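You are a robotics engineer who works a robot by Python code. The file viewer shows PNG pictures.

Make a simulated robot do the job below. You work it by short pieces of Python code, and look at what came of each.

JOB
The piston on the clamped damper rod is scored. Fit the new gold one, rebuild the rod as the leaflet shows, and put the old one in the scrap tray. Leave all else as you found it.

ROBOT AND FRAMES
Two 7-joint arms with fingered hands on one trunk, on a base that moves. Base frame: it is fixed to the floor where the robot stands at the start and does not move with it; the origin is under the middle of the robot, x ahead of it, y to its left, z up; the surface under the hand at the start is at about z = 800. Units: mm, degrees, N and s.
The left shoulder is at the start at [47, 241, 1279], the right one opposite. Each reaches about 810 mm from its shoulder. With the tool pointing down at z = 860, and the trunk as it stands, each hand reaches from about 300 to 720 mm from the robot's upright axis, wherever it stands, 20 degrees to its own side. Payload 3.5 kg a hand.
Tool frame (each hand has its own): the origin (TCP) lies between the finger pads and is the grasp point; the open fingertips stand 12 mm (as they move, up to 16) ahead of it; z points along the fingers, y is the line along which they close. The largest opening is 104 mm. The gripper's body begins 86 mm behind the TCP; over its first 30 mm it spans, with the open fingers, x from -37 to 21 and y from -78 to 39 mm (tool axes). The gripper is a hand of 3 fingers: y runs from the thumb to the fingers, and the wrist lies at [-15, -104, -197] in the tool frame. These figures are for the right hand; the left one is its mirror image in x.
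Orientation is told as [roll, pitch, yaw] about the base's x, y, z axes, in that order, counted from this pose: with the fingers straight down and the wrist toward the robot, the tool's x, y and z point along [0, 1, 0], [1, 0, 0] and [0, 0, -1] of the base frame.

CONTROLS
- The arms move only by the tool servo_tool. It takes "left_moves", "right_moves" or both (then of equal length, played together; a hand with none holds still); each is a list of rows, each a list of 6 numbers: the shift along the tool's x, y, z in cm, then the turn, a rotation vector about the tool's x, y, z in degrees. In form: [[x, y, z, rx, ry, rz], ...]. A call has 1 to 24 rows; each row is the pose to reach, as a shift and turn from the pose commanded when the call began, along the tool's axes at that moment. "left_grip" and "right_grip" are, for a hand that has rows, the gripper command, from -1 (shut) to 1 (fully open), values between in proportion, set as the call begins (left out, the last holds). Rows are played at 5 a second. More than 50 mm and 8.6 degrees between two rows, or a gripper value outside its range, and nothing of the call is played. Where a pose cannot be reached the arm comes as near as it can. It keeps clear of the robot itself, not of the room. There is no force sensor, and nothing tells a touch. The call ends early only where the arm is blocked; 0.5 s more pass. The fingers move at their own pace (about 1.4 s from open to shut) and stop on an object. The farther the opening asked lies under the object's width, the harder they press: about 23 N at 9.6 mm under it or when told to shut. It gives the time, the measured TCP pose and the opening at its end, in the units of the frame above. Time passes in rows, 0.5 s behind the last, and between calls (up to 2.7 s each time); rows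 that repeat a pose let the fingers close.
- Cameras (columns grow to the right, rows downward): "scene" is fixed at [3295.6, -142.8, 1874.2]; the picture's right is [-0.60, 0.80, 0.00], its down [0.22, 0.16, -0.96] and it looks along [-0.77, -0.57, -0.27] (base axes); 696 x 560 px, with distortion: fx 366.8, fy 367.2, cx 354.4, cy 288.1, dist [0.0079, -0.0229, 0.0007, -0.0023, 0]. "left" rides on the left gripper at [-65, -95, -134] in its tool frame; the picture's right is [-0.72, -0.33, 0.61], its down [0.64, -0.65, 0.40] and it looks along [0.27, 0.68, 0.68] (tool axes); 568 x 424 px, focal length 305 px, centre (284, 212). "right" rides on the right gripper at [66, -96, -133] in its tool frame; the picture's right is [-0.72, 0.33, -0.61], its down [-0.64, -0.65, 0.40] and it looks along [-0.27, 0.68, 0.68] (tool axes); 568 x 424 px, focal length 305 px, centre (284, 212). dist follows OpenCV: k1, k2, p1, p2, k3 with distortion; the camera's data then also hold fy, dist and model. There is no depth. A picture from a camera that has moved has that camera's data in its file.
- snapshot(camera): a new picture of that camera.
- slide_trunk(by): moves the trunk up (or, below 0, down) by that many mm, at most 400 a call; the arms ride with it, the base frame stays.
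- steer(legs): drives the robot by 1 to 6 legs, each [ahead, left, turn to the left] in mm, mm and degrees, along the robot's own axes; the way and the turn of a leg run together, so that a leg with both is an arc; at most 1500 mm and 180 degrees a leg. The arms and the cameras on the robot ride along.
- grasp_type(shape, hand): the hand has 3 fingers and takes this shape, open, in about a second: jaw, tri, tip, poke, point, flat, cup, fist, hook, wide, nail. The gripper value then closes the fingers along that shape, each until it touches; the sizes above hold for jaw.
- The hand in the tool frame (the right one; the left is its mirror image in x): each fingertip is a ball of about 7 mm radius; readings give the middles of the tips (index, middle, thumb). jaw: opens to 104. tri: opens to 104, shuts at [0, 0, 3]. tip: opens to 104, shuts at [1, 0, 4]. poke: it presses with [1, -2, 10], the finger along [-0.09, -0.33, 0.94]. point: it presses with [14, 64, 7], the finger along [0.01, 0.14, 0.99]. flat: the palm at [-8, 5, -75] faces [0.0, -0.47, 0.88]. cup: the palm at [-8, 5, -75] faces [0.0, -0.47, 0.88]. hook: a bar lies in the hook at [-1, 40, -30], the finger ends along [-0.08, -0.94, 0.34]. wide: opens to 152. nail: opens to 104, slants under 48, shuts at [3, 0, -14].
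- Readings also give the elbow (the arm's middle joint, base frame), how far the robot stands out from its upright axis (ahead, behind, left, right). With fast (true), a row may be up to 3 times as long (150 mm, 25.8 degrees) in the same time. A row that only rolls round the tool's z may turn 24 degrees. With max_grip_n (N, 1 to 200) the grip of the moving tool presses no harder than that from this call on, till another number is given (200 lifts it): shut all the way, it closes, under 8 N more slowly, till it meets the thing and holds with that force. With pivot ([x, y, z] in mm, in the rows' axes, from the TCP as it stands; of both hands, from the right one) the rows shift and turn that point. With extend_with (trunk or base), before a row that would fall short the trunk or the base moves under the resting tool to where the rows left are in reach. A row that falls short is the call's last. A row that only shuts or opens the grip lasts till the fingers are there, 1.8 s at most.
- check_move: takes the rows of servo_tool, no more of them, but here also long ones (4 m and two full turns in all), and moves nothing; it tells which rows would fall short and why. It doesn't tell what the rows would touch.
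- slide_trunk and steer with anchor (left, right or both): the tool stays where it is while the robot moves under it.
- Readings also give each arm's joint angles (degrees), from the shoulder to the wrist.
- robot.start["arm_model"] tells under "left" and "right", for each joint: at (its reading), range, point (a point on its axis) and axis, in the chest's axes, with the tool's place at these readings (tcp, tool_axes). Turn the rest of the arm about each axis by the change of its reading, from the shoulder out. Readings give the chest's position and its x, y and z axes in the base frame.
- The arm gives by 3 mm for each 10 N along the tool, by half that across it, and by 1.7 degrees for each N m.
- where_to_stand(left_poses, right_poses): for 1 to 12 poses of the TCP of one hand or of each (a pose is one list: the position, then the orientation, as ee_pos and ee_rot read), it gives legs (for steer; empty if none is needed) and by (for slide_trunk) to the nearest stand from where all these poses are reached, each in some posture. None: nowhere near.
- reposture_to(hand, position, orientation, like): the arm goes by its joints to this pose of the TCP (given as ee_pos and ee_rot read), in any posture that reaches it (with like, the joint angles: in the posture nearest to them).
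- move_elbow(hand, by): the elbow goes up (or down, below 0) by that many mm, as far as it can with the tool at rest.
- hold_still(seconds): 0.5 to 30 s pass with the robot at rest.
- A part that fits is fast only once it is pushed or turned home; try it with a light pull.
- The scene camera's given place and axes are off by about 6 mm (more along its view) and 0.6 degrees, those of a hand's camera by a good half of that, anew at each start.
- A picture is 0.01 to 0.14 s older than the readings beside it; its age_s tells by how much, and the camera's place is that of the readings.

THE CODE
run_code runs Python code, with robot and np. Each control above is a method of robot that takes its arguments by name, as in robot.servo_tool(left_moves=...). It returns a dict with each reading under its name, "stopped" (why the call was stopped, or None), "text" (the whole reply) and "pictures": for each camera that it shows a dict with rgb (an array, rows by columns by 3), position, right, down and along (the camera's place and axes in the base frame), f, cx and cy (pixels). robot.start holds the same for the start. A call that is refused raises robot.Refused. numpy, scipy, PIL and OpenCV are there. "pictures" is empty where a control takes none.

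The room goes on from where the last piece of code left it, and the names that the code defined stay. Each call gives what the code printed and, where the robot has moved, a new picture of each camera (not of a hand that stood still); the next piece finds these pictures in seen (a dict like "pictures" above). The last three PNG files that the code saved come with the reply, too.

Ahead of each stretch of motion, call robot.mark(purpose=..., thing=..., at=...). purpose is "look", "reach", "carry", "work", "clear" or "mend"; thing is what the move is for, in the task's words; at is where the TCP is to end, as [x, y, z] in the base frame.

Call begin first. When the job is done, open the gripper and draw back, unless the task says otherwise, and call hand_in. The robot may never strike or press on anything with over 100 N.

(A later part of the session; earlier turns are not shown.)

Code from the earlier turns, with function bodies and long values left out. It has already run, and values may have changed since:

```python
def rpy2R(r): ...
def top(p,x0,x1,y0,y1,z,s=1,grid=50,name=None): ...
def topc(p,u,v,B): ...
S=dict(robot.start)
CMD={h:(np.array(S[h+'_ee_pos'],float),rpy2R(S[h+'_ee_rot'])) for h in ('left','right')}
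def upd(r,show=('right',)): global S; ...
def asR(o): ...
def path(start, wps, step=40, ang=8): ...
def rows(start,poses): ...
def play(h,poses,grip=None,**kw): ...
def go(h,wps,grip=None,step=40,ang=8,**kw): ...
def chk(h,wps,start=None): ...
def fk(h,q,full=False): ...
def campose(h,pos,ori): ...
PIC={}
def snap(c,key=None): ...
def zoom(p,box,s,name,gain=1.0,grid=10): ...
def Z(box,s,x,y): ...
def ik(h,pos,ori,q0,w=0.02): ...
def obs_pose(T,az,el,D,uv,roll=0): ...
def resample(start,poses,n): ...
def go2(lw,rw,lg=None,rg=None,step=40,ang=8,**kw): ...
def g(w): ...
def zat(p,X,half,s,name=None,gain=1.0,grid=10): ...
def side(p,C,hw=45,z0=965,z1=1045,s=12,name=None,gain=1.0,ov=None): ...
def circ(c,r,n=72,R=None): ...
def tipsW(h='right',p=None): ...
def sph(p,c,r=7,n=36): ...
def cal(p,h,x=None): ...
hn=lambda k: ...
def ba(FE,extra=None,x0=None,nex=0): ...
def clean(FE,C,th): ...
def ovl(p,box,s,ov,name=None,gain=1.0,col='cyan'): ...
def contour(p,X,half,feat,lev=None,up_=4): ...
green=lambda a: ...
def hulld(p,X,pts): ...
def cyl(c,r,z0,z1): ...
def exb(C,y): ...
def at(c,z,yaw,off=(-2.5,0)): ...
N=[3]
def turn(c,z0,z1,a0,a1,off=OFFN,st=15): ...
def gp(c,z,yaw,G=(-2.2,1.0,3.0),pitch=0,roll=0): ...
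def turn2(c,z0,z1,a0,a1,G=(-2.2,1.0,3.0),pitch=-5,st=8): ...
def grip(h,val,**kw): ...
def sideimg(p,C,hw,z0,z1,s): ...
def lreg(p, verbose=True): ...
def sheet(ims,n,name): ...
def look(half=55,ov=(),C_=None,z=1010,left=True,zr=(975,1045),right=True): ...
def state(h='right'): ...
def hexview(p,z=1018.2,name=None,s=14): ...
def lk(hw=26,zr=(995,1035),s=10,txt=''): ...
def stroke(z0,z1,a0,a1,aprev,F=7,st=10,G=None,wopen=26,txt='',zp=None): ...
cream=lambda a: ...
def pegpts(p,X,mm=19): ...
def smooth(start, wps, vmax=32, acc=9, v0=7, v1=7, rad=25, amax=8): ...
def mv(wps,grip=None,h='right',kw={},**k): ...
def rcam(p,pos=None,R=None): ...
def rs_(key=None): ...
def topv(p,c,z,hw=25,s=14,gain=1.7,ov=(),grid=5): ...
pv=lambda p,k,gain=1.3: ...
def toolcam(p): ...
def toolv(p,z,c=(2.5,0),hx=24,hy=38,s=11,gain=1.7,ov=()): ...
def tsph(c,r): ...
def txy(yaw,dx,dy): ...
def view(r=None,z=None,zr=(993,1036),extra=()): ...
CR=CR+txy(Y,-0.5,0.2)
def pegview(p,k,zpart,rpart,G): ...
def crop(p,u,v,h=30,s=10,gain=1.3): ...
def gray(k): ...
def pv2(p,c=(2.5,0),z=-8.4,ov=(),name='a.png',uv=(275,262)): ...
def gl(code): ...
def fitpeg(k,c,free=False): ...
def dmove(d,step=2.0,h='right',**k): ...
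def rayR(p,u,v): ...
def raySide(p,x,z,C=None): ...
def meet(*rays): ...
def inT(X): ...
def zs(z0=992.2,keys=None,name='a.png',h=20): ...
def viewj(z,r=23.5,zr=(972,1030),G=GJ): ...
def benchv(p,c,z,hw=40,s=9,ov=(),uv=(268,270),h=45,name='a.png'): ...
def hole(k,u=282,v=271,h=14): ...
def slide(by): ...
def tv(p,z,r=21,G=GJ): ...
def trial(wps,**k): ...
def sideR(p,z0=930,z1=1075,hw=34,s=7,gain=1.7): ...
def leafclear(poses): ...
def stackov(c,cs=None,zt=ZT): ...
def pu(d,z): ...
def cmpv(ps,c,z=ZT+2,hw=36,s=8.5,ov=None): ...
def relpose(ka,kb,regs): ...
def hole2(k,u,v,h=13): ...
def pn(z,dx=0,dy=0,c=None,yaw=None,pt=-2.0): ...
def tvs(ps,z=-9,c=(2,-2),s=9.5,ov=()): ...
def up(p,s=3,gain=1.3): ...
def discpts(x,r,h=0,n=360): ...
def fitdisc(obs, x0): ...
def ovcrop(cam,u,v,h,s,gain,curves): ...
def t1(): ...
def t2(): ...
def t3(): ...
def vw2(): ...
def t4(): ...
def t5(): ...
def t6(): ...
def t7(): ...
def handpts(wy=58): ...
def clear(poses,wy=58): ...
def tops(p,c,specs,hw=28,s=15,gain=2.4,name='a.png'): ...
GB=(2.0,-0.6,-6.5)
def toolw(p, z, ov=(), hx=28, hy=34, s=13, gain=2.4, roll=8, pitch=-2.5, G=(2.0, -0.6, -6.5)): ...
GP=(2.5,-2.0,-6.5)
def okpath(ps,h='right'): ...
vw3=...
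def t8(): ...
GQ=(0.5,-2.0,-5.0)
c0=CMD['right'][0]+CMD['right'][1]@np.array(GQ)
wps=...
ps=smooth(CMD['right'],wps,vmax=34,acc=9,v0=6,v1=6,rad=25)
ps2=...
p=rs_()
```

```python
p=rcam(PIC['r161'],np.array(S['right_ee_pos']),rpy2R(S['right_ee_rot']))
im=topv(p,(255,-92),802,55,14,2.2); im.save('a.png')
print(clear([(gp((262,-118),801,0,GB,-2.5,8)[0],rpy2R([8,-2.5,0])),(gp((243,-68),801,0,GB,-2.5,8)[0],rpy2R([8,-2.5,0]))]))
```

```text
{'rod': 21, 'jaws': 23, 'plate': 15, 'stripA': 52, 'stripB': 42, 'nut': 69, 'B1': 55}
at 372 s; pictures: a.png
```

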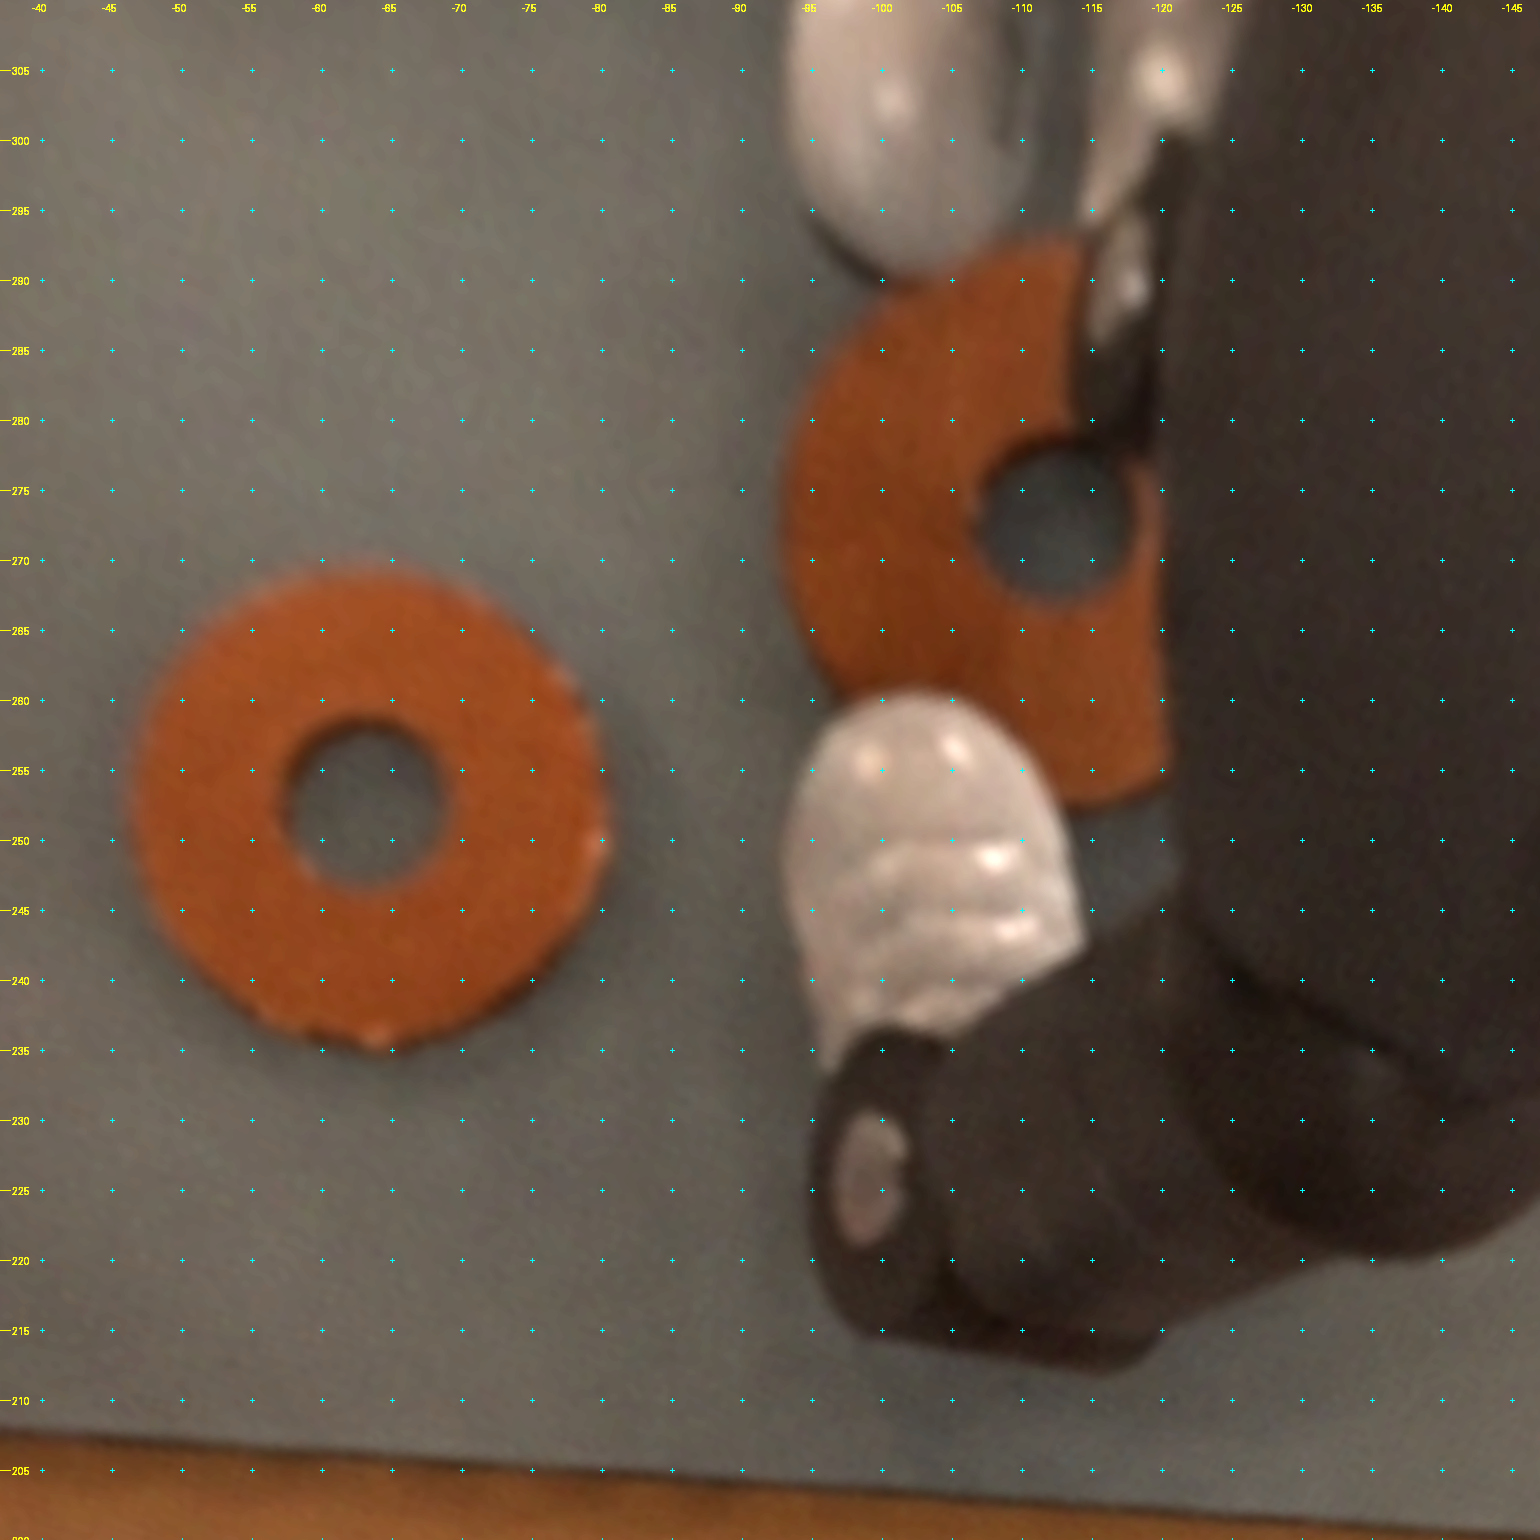

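```python
C40=np.array([272.7,-112.5]); C34=np.array([252.6,-63.3])
for y in (-30,0,15,24,40,55,70):
    print(y,clear([(gp(C40,801,y,GB,-2.5,8)[0],rpy2R([8,-2.5,y]))]),clear([(gp(C34,801,y,GB,-2.5,8)[0],rpy2R([8,-2.5,y]))]))
```

```text
-30 {'rod': 17, 'jaws': 12, 'plate': 11, 'stripA': 50, 'stripB': 27, 'nut': 66, 'B1': 32} {'rod': 35, 'jaws': 32, 'plate': 31, 'stripA': 94, 'stripB': 64, 'nut': 113, 'B1': 78}
0 {'rod': 11, 'jaws': 12, 'plate': 6, 'stripA': 51, 'stripB': 47, 'nut': 68, 'B1': 61} {'rod': 31, 'jaws': 32, 'plate': 24, 'stripA': 102, 'stripB': 89, 'nut': 120, 'B1': 98}
15 {'rod': 10, 'jaws': 6, 'plate': 7, 'stripA': 64, 'stripB': 51, 'nut': 80, 'B1': 57} {'rod': 28, 'jaws': 26, 'plate': 24, 'stripA': 115, 'stripB': 93, 'nut': 128, 'B1': 96}
24 {'rod': 6, 'jaws': 4, 'plate': 8, 'stripA': 73, 'stripB': 45, 'nut': 84, 'B1': 51} {'rod': 31, 'jaws': 24, 'plate': 24, 'stripA': 124, 'stripB': 87, 'nut': 132, 'B1': 94}
40 {'rod': 2, 'jaws': 5, 'plate': 14, 'stripA': 84, 'stripB': 31, 'nut': 94, 'B1': 34} {'rod': 30, 'jaws': 26, 'plate': 24, 'stripA': 127, 'stripB': 72, 'nut': 136, 'B1': 77}
55 {'rod': 5, 'jaws': 10, 'plate': 21, 'stripA': 87, 'stripB': 20, 'nut': 87, 'B1': 26} {'rod': 36, 'jaws': 37, 'plate': 27, 'stripA': 122, 'stripB': 63, 'nut': 130, 'B1': 64}
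70 {'rod': 5, 'jaws': 20, 'plate': 22, 'stripA': 76, 'stripB': 19, 'nut': 81, 'B1': 20} {'rod': 45, 'jaws': 47, 'plate': 36, 'stripA': 105, 'stripB': 56, 'nut': 110, 'B1': 62}
at 372 s; pictures: none, as the robot has not moved
```

```python
robot.mark(purpose='mend',thing='copper shim 40 on the bench',at=[274,-112,798])
wps=[(*gp(C40+[-2,2],815,0,GB,-2.5,16),8,7.5),(*gp(C40+[1,0],805,-2,GB,-2.5,8),5,5)]
ps=path(CMD['right'],wps,8,7.5)
if okpath(ps):
    play('right',ps,grip=g(45))
    p=rs_(); sheet([toolw(p,-2.0,[((0,0),20),((0,0),6.15)]),topv(p,(262,-90),802,50,8.8,2.2)],2,'a.png')
```

```text
rows 6 max dq 11 ik err 0.0 [ -9.  24. -49.  95. -30. -45.  76.] every row is in reach | right fingertips at the last pose, as  {'rod': 9, 'jaws': 11, 'plate': 8, 'stripA': 52, 'stripB': 48, 'nut': 66, 'B1': 50}
right t 373.6 stop None pos [273.9, -114.4, 797.2] rot [8.1, -2.5, -2.0] w 44.3 q [-7.0, 25.7, -52.3, 95.0, -30.5, -46.0, 79.6]
   err [-0.7 -0.8 -1.1] [ 0.1 -0.   0. ]
pic r162
at 374 s; pictures: scene, right, a.png
```

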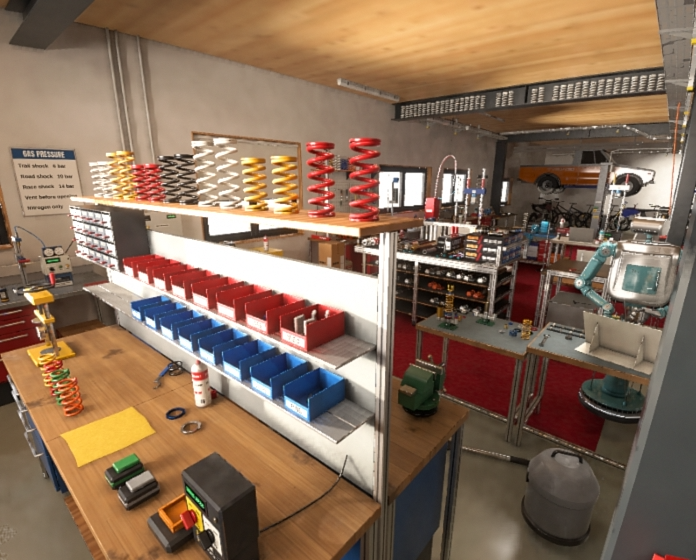

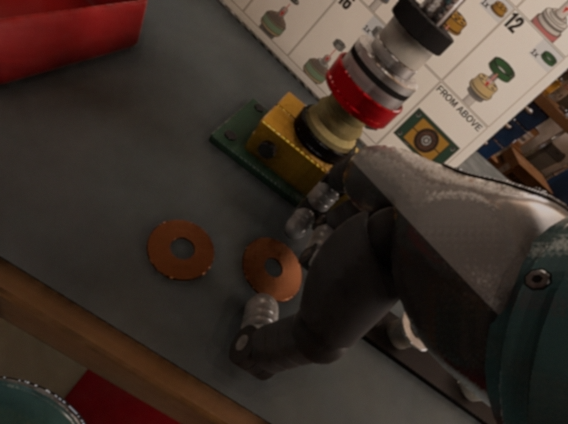

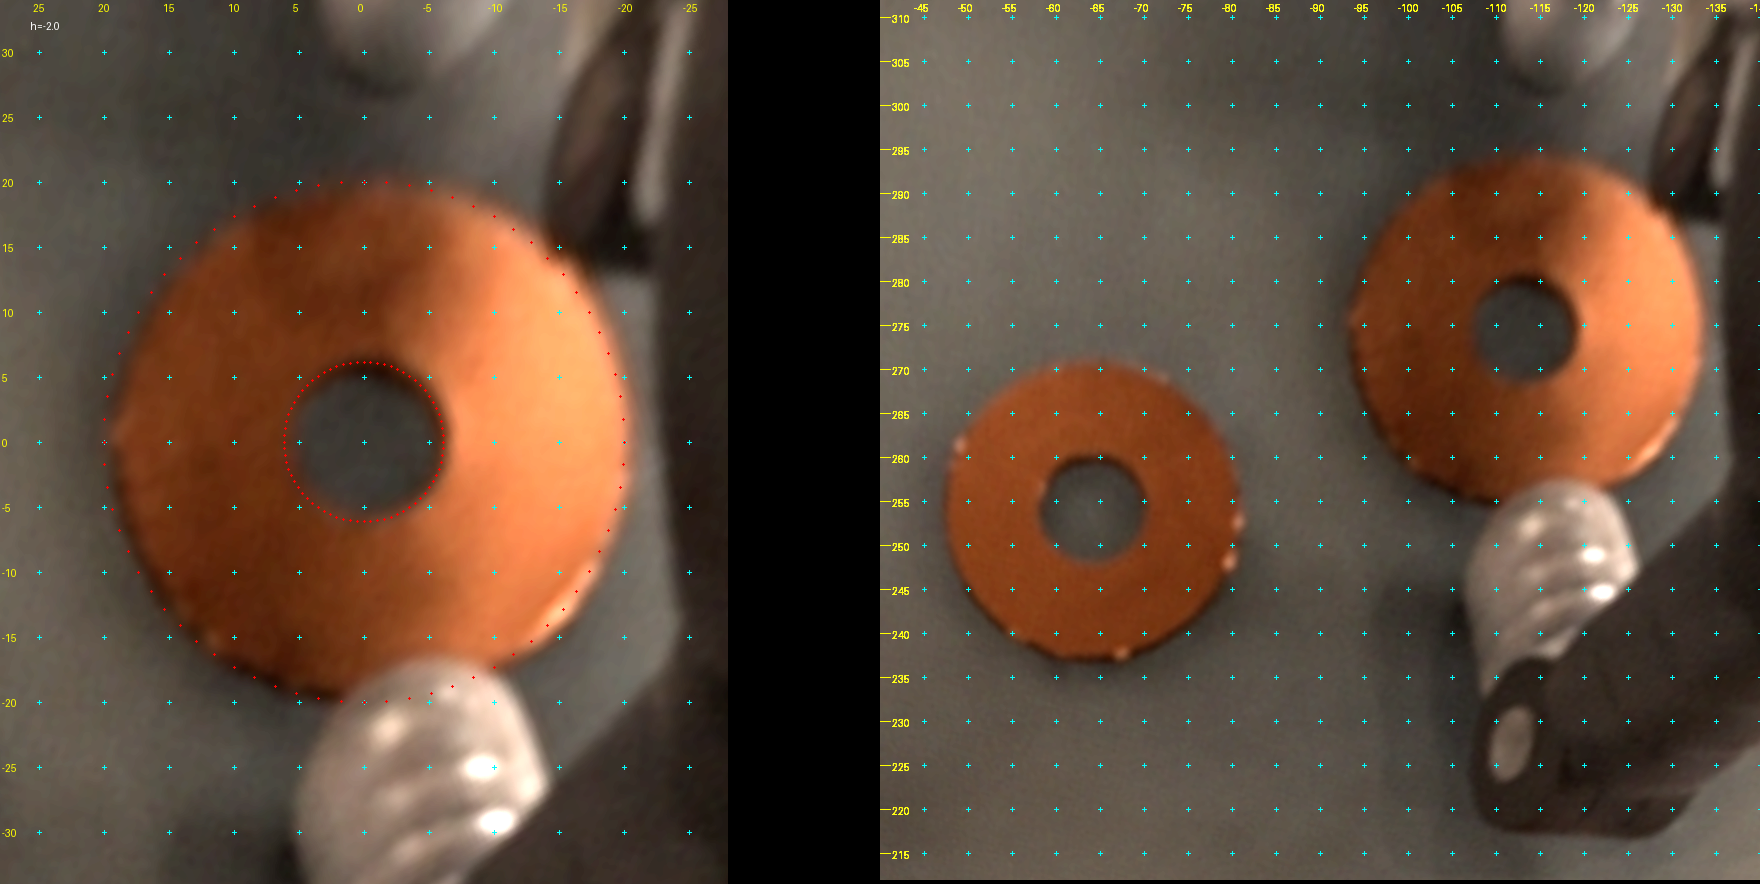

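```python
C40c=C40+[1,0]+txy(-2,-0.2,0.6)
go('right',[(*gp(C40c,801.0,-2,GB,-2.5,8),2,8)])
p0=rs_()
grip('right',-1,max_grip_n=4)
p=rs_(); sheet([toolw(p0,1.3,[((0,0),20),((0,0),6.15)]),toolw(p,1.3,[((0,0),20),((0,0),6.15)])],2,'a.png')
```

```text
right t 374.3 stop None pos [274.9, -115.5, 795.1] rot [8.1, -2.4, -1.9] w 44.2 q [-6.9, 25.5, -52.2, 94.2, -30.6, -45.4, 79.8]
   err [-0.2 -1.7  0.8] [0.1 0.1 0.1]
pic r163
right t 378.1 stop None pos [273.9, -115.9, 793.6] rot [8.1, -2.4, -1.9] w 3.9 q [-7.0, 25.4, -52.2, 93.9, -30.9, -45.1, 80.0]
   tips [[4.6, 1.0, -14.7], [-7.8, -2.9, -54.3], [2.0, -16.5, -15.8]] [[274.3, -113.4, 808.8], [268.3, -131.1, 846.1], [256.7, -115.6, 808.8]]
pic r164
at 378 s; pictures: scene, right, a.png
```

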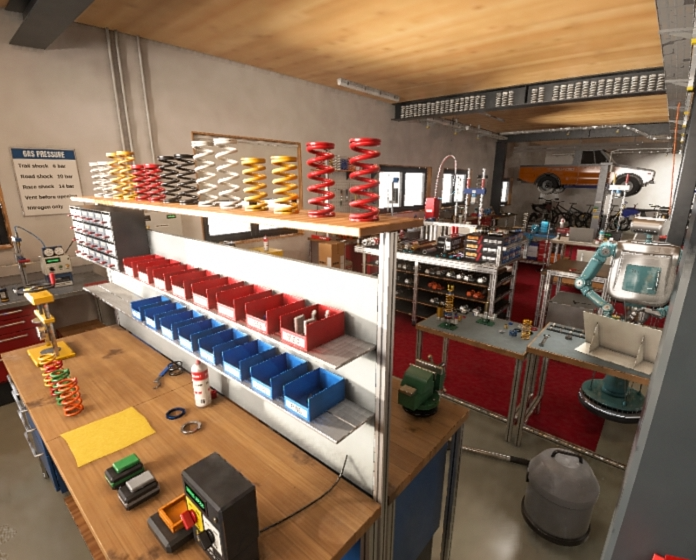

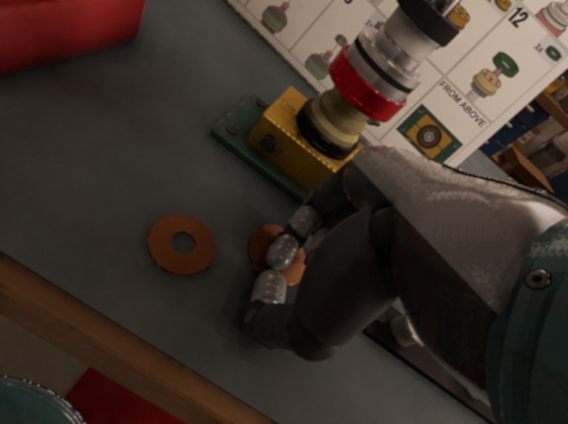

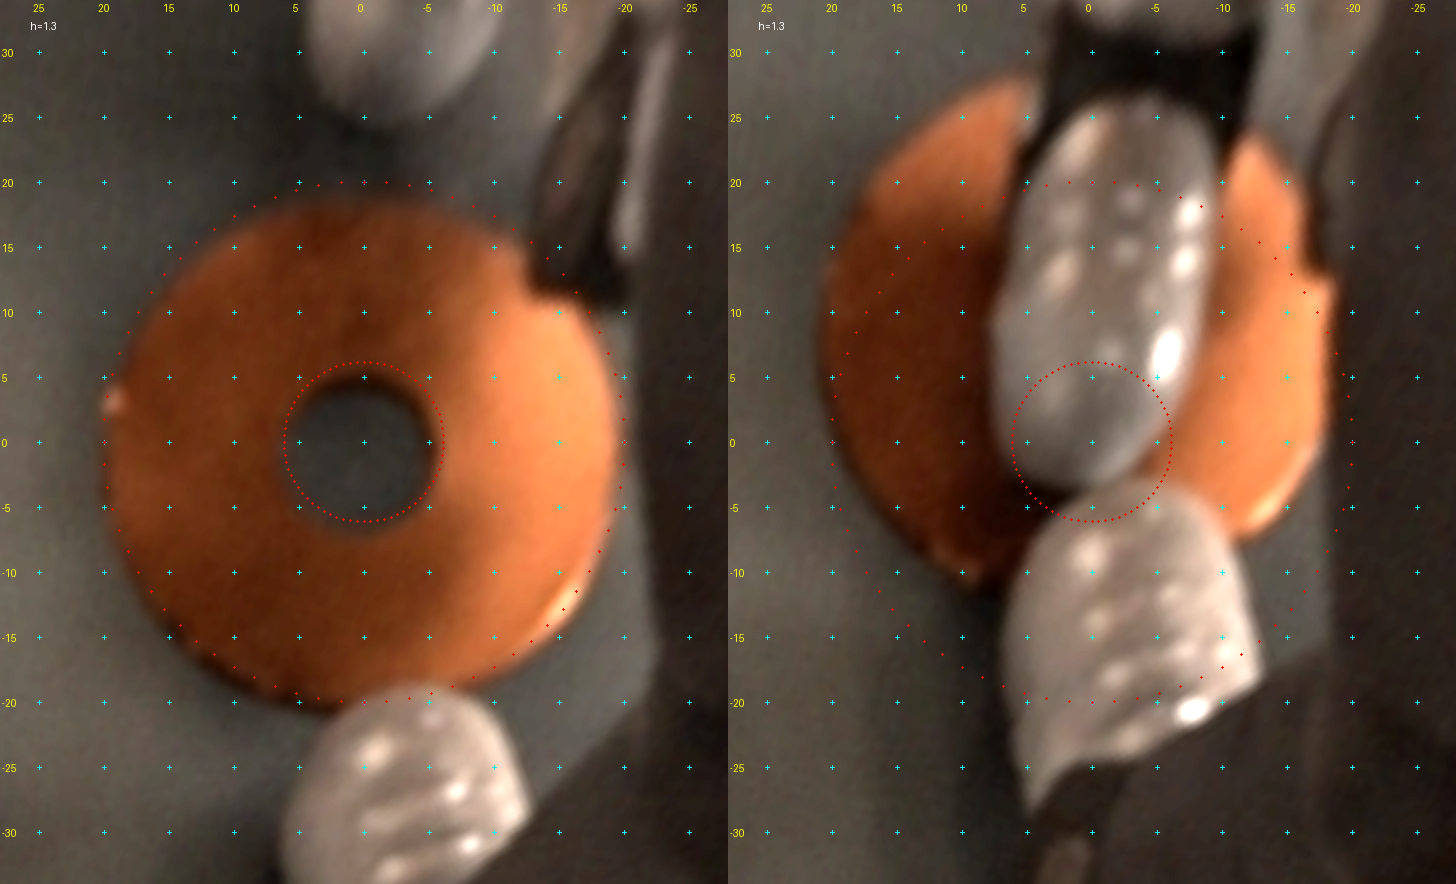

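```python
C40=C40c+txy(-2,1.0,9.0); print(C40)
for y in (-35,-45,-55): print(y,clear([(gp(C40,801,y,GB,-2.5,8)[0],rpy2R([8,-2.5,y]))]))
wps=[(*gp(C40c,808,-3,GB,-2.5,8),7,8),(*gp(C40c+[3,0],811,-25,GB,-2.0,8),7,8),(*gp(C40,809,-45,GB,-1.5,8),7,8),(*gp(C40,805,-50,GB,-1.5,8),4,5)]
ps=path(CMD['right'],wps,8,8)
if okpath(ps):
    play('right',ps[:1]); play('right',ps[1:],grip=g(44))
    p=rs_(); sheet([toolw(p,-2.0,[((0,0),20),((0,0),6.15)],pitch=-1.5),topv(p,(268,-90),802,50,8.8,2.2)],2,'a.png')
```

```text
[ 283.32207154 -112.03552251]
-35 {'rod': 13, 'jaws': 3, 'plate': 4, 'stripA': 45, 'stripB': 29, 'nut': 60, 'B1': 34}
-45 {'rod': 23, 'jaws': 7, 'plate': 8, 'stripA': 49, 'stripB': 23, 'nut': 63, 'B1': 24}
-55 {'rod': 34, 'jaws': 15, 'plate': 13, 'stripA': 49, 'stripB': 22, 'nut': 64, 'B1': 20}
rows 10 max dq 4 ik err 0.0 [-11.   2. -40.  85. -47. -73. 106.] every row is in reach | right fingertips at the last pose, as  {'rod': 6, 'jaws': 6, 'plate': 7, 'stripA': 48, 'stripB': 25, 'nut': 60, 'B1': 22}
right t 378.8 stop None pos [274.5, -116.4, 795.8] rot [8.1, -2.4, -2.4] w 3.7 q [-7.2, 25.6, -51.9, 94.7, -30.7, -45.8, 79.9]
   err [-0.6 -2.6 -2. ] [0.1 0.1 0.1]
right t 381.0 stop None pos [281.3, -114.6, 798.1] rot [8.0, -1.4, -50.0] w 43.7 q [-11.5, 1.2, -39.0, 84.9, -48.4, -71.7, 105.7]
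   err [-1.7 -1.3 -0.2] [ 0.1  0.1 -0. ]
pic r165
at 381 s; pictures: scene, right, a.png
```

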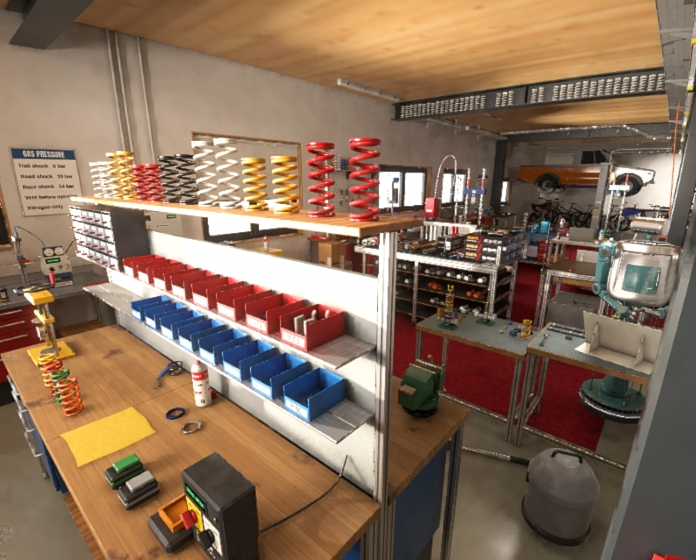

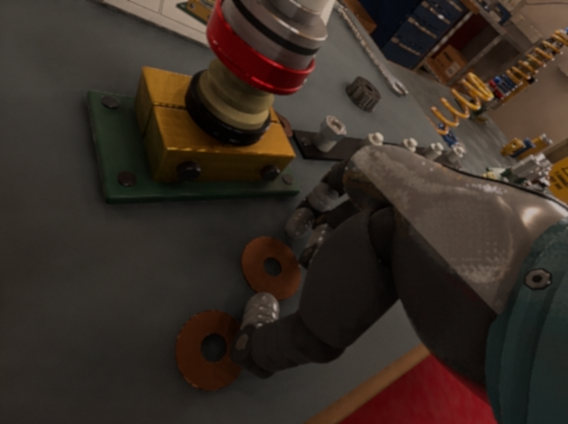

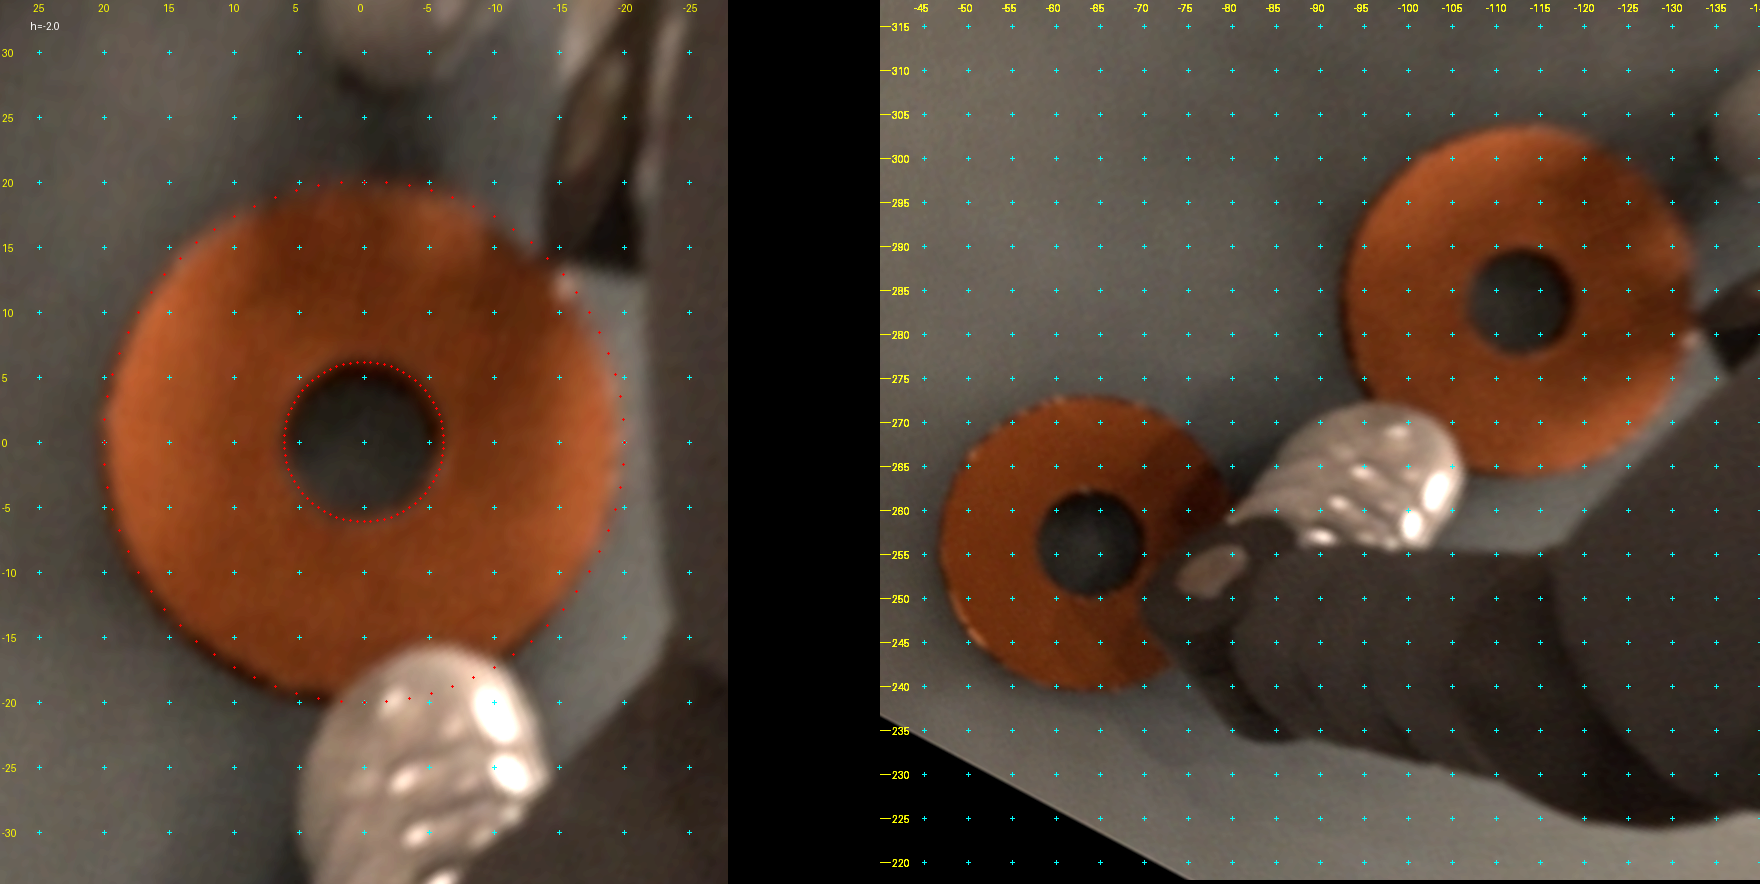

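```python
C40c=C40+txy(-50,0.3,0.8)
go('right',[(*gp(C40c,799.5,-50,GB,-1.5,8),2,8)])
p0=rs_()
grip('right',g(28),max_grip_n=4)
p=rs_(); sheet([toolw(p0,1.3,[((0,0),20),((0,0),6.15)],pitch=-1.5),toolw(p,1.3,[((0,0),20),((0,0),6.15)],pitch=-1.5)],2,'a.png')
```

```text
right t 382.0 stop None pos [282.4, -114.6, 794.2] rot [8.1, -1.3, -50.0] w 43.7 q [-11.0, 1.1, -38.8, 83.9, -48.2, -71.1, 106.0]
   err [-1.3 -0.9  1.4] [0.2 0.1 0. ]
pic r166
right t 383.3 stop None pos [282.5, -114.3, 793.7] rot [8.2, -1.2, -50.0] w 34.5 q [-11.0, 1.1, -38.8, 83.8, -48.2, -71.0, 106.1]
   tips [[2.1, 24.3, -14.1], [-9.0, -4.4, -51.0], [1.1, -26.1, -15.0]] [[298.0, -132.6, 808.5], [266.6, -120.5, 842.8], [264.7, -94.7, 808.2]]
pic r167
at 383 s; pictures: scene, right, a.png
```

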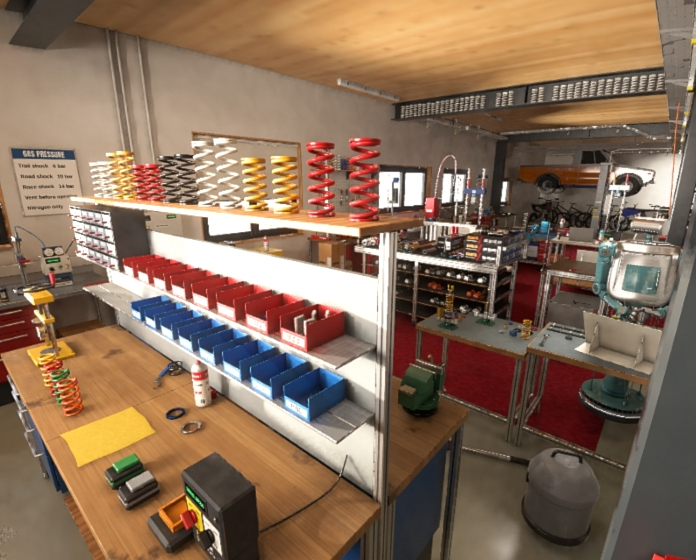

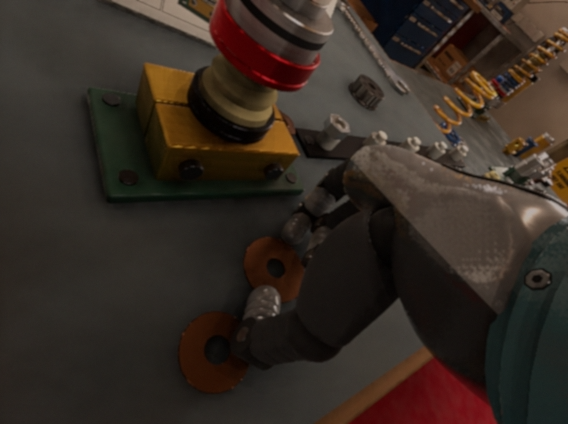

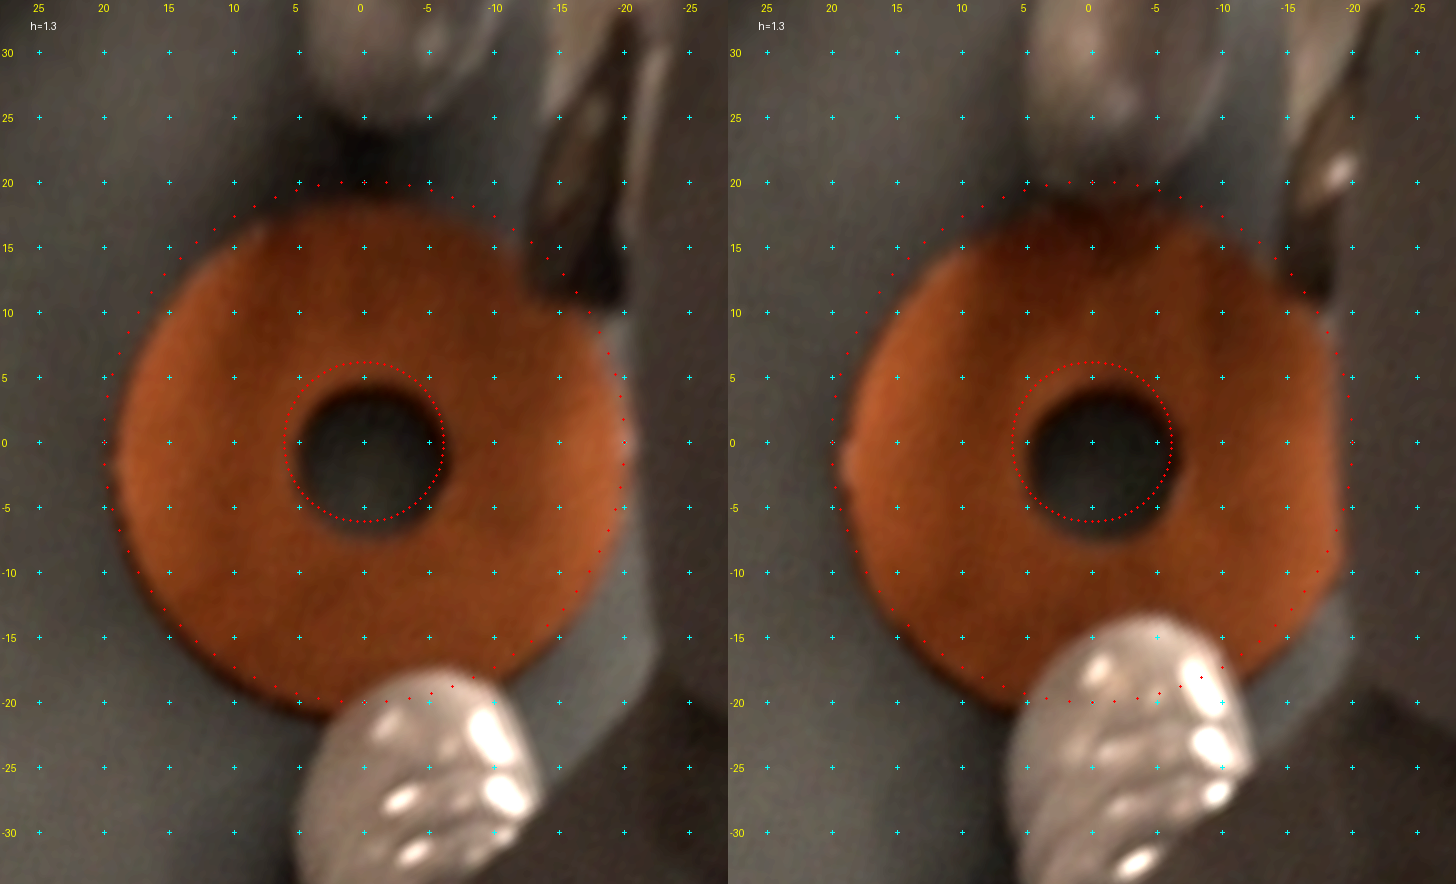

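```python
GR=(1.1,-1.8,-6.5)
C34=np.array([255.6,-64.2])
ring=gp(C40c,0,-50,GB,-1.5,8)[0]+rpy2R([8,-1.5,-50])@np.array(GR); print(ring)
wps=[(*gp(ring[:2],809.5,-50,GR,-1.5,8),5,8),(*gp((ring[:2]+C34)/2,812,-41,GR,-2,8),14,8),(*gp(C34,810,-32,GR,-2.5,8),14,8),(*gp(C34,805.5,-32,GR,-2.5,8),5,8)]
ps=path(CMD['right'],wps,8,8)
if okpath(ps):
    play('right',ps)
    p=rs_(); sheet([toolw(p,1.0,[((0,0),20),((0,0),6.15)],G=GR),crop(p,272,265,h=45,s=9,gain=2.2)],2,'a.png')
```

```text
[ 2.82614411e+02 -1.12111974e+02 -1.56625207e-01]
rows 8 max dq 2 ik err 0.0 [-13.   4. -47.  87. -50. -66.  99.] every row is in reach | right fingertips at the last pose, as  {'rod': 17, 'jaws': 10, 'plate': 10, 'stripA': 48, 'stripB': 23, 'nut': 63, 'B1': 21}
right t 385.4 stop None pos [256.7, -66.8, 797.5] rot [8.3, -2.6, -32.0] w 34.1 q [-12.7, 4.5, -47.7, 85.9, -50.4, -65.4, 100.1]
   err [-0.6 -1.3 -1.5] [ 0.2 -0.2  0. ]
pic r168
at 385 s; pictures: scene, right, a.png
```

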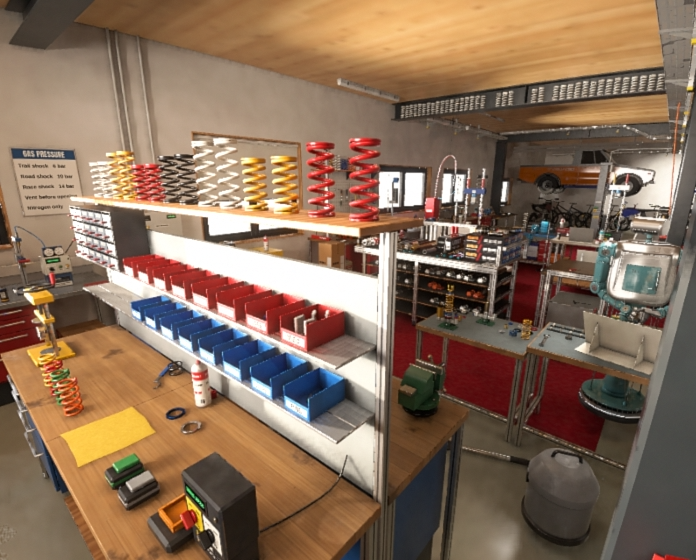

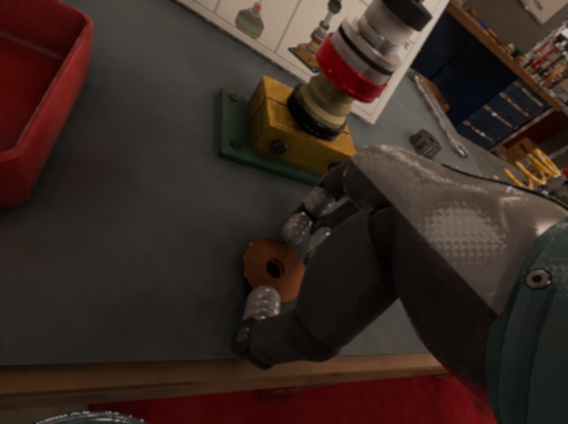

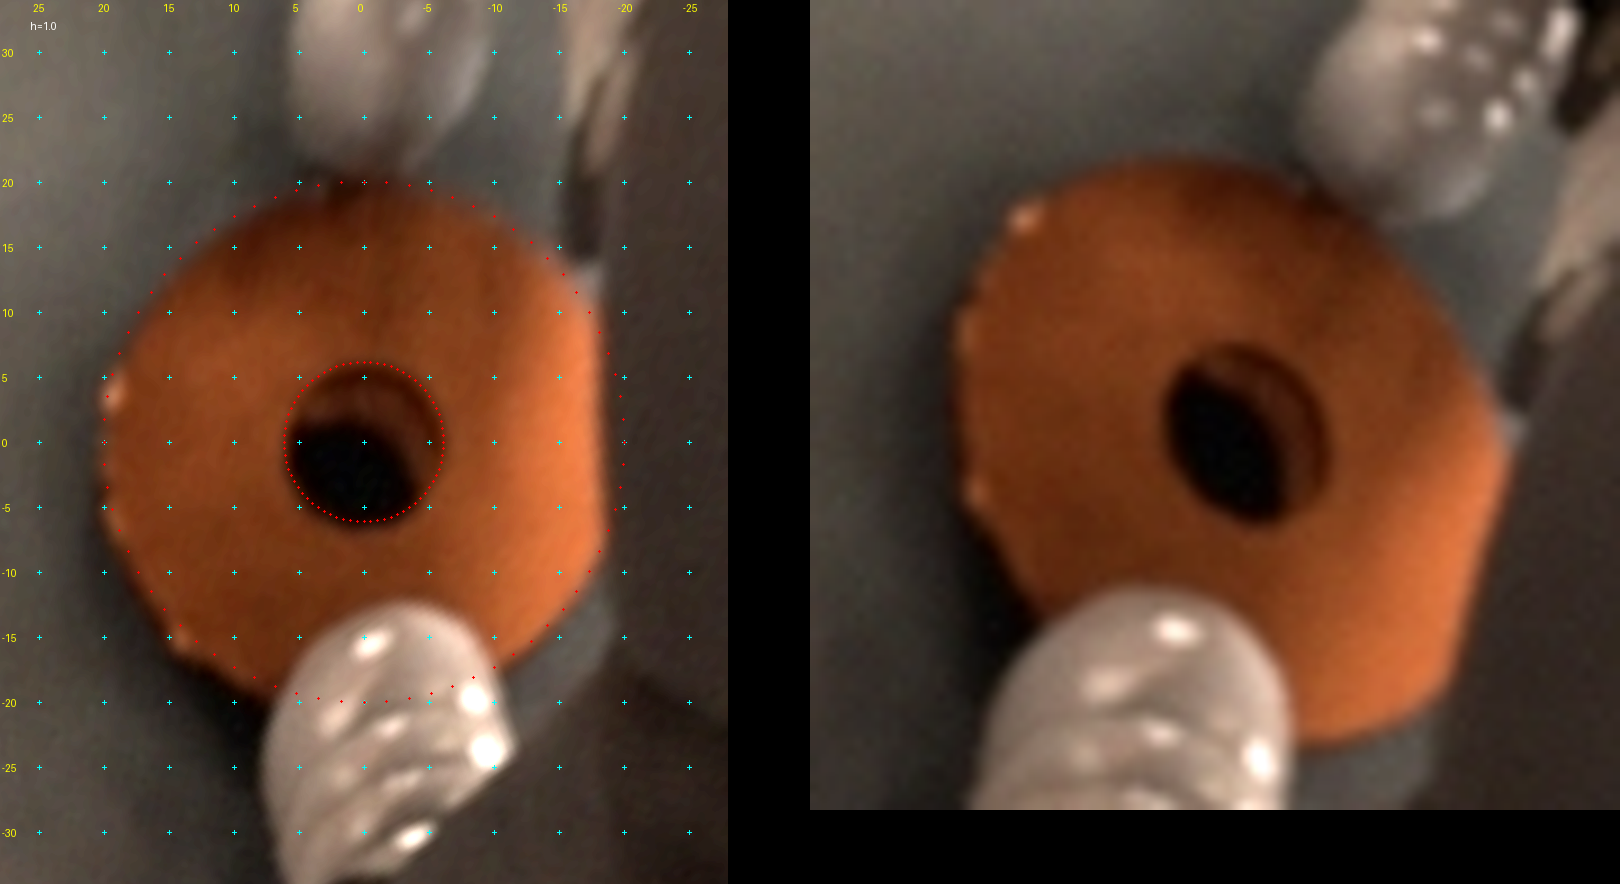

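```python
go('right',[(*gp(C34,799.8,-32,GR,-2.5,8),1.5,8)])
p=rs_(); sheet([toolw(p,2.5,[((0,0),20),((0,0),6.15)],G=GR),crop(p,272,265,h=45,s=9,gain=2.2)],2,'a.png'); print(S['right_fingertips'])
```

```text
right t 386.4 stop None pos [255.4, -66.2, 794.3] rot [8.4, -2.5, -32.2] w 34.7 q [-12.6, 4.4, -47.7, 85.0, -50.5, -64.7, 100.7]
   err [-1.9 -0.7  1. ] [ 0.3 -0.2 -0.2]
pic r169
[[2.1, 24.3, -14.1], [-8.7, -2.0, -54.5], [1.1, -26.1, -15.0]]
at 386 s; pictures: scene, right, a.png
```

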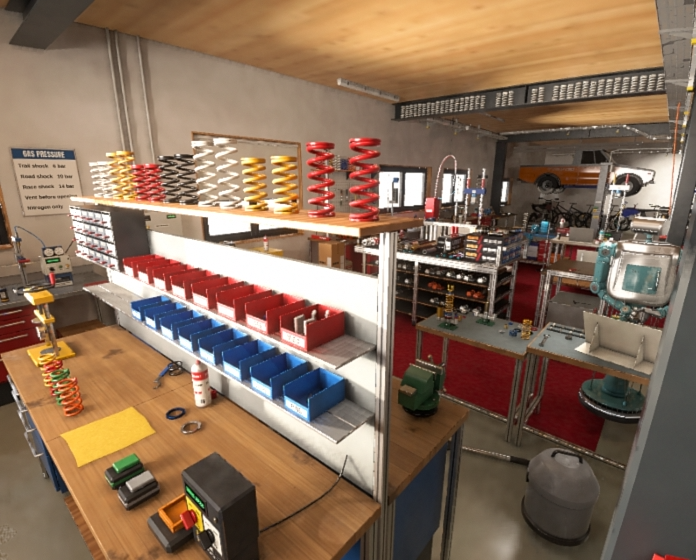

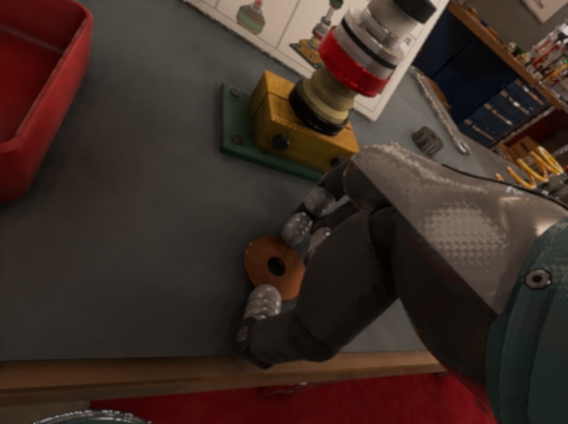

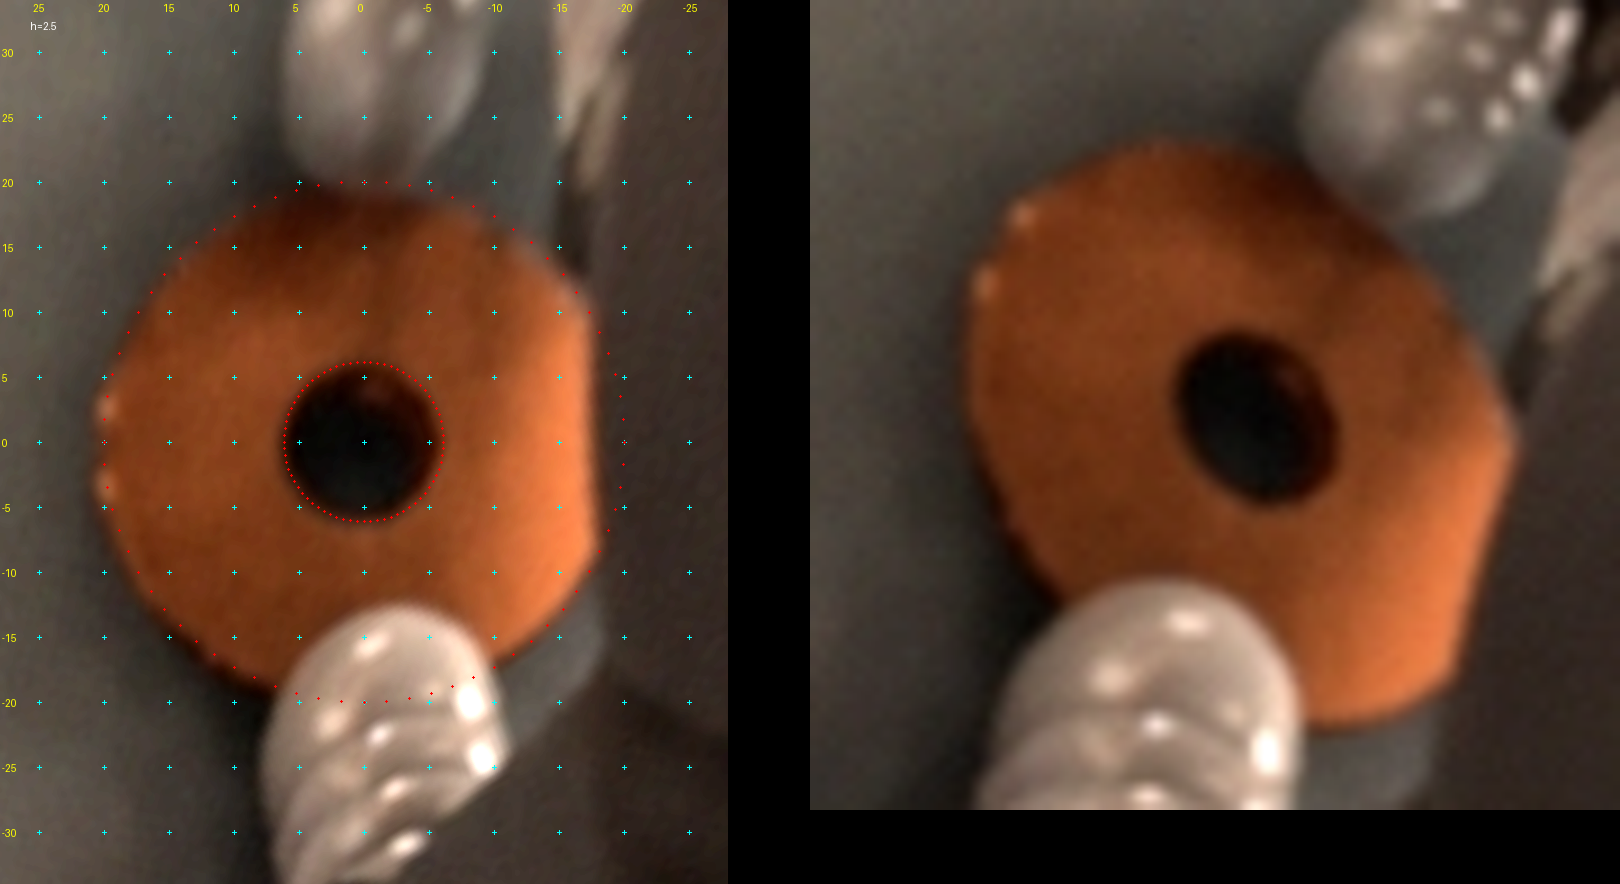

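```python
grip('right',g(26),max_grip_n=6)
p0=rs_()
robot.mark(purpose='carry',thing='copper shim 40',at=[368,-101,1024])
go('right',[(*gp(C34,807,-32,GR,-2.5,8),4,8),(*gp(C34+[1,-2],824,-30,GR,-2.5,8),9,8)])
p=rs_(); sheet([toolw(p0,2.5,[((0,0),20),((0,0),6.15)],G=GR),toolw(p,2.5,[((0,0),20),((0,0),6.15)],G=GR)],2,'a.png'); print(S['right_fingertips'])
```

```text
right t 386.9 stop None pos [255.4, -66.1, 794.2] rot [8.5, -2.5, -32.2] w 34.2 q [-12.7, 4.4, -47.7, 85.0, -50.6, -64.7, 100.8]
   tips [[2.1, 24.3, -14.1], [-8.9, -2.8, -57.1], [2.2, -25.3, -15.6]] [[275.4, -78.7, 809.5], [241.8, -77.9, 849.2], [233.4, -52.4, 808.8]]
pic r170
right t 388.2 stop None pos [257.7, -69.9, 816.7] rot [8.4, -2.4, -30.2] w 33.1 q [-13.9, 6.4, -47.5, 91.9, -48.3, -66.5, 95.2]
   err [-0.6 -2.5 -0.8] [ 0.4 -0.1 -0.2]
pic r171
[[1.7, 24.0, -13.6], [-8.9, -2.8, -57.1], [1.5, -25.2, -14.5]]
at 388 s; pictures: scene, right, a.png
```

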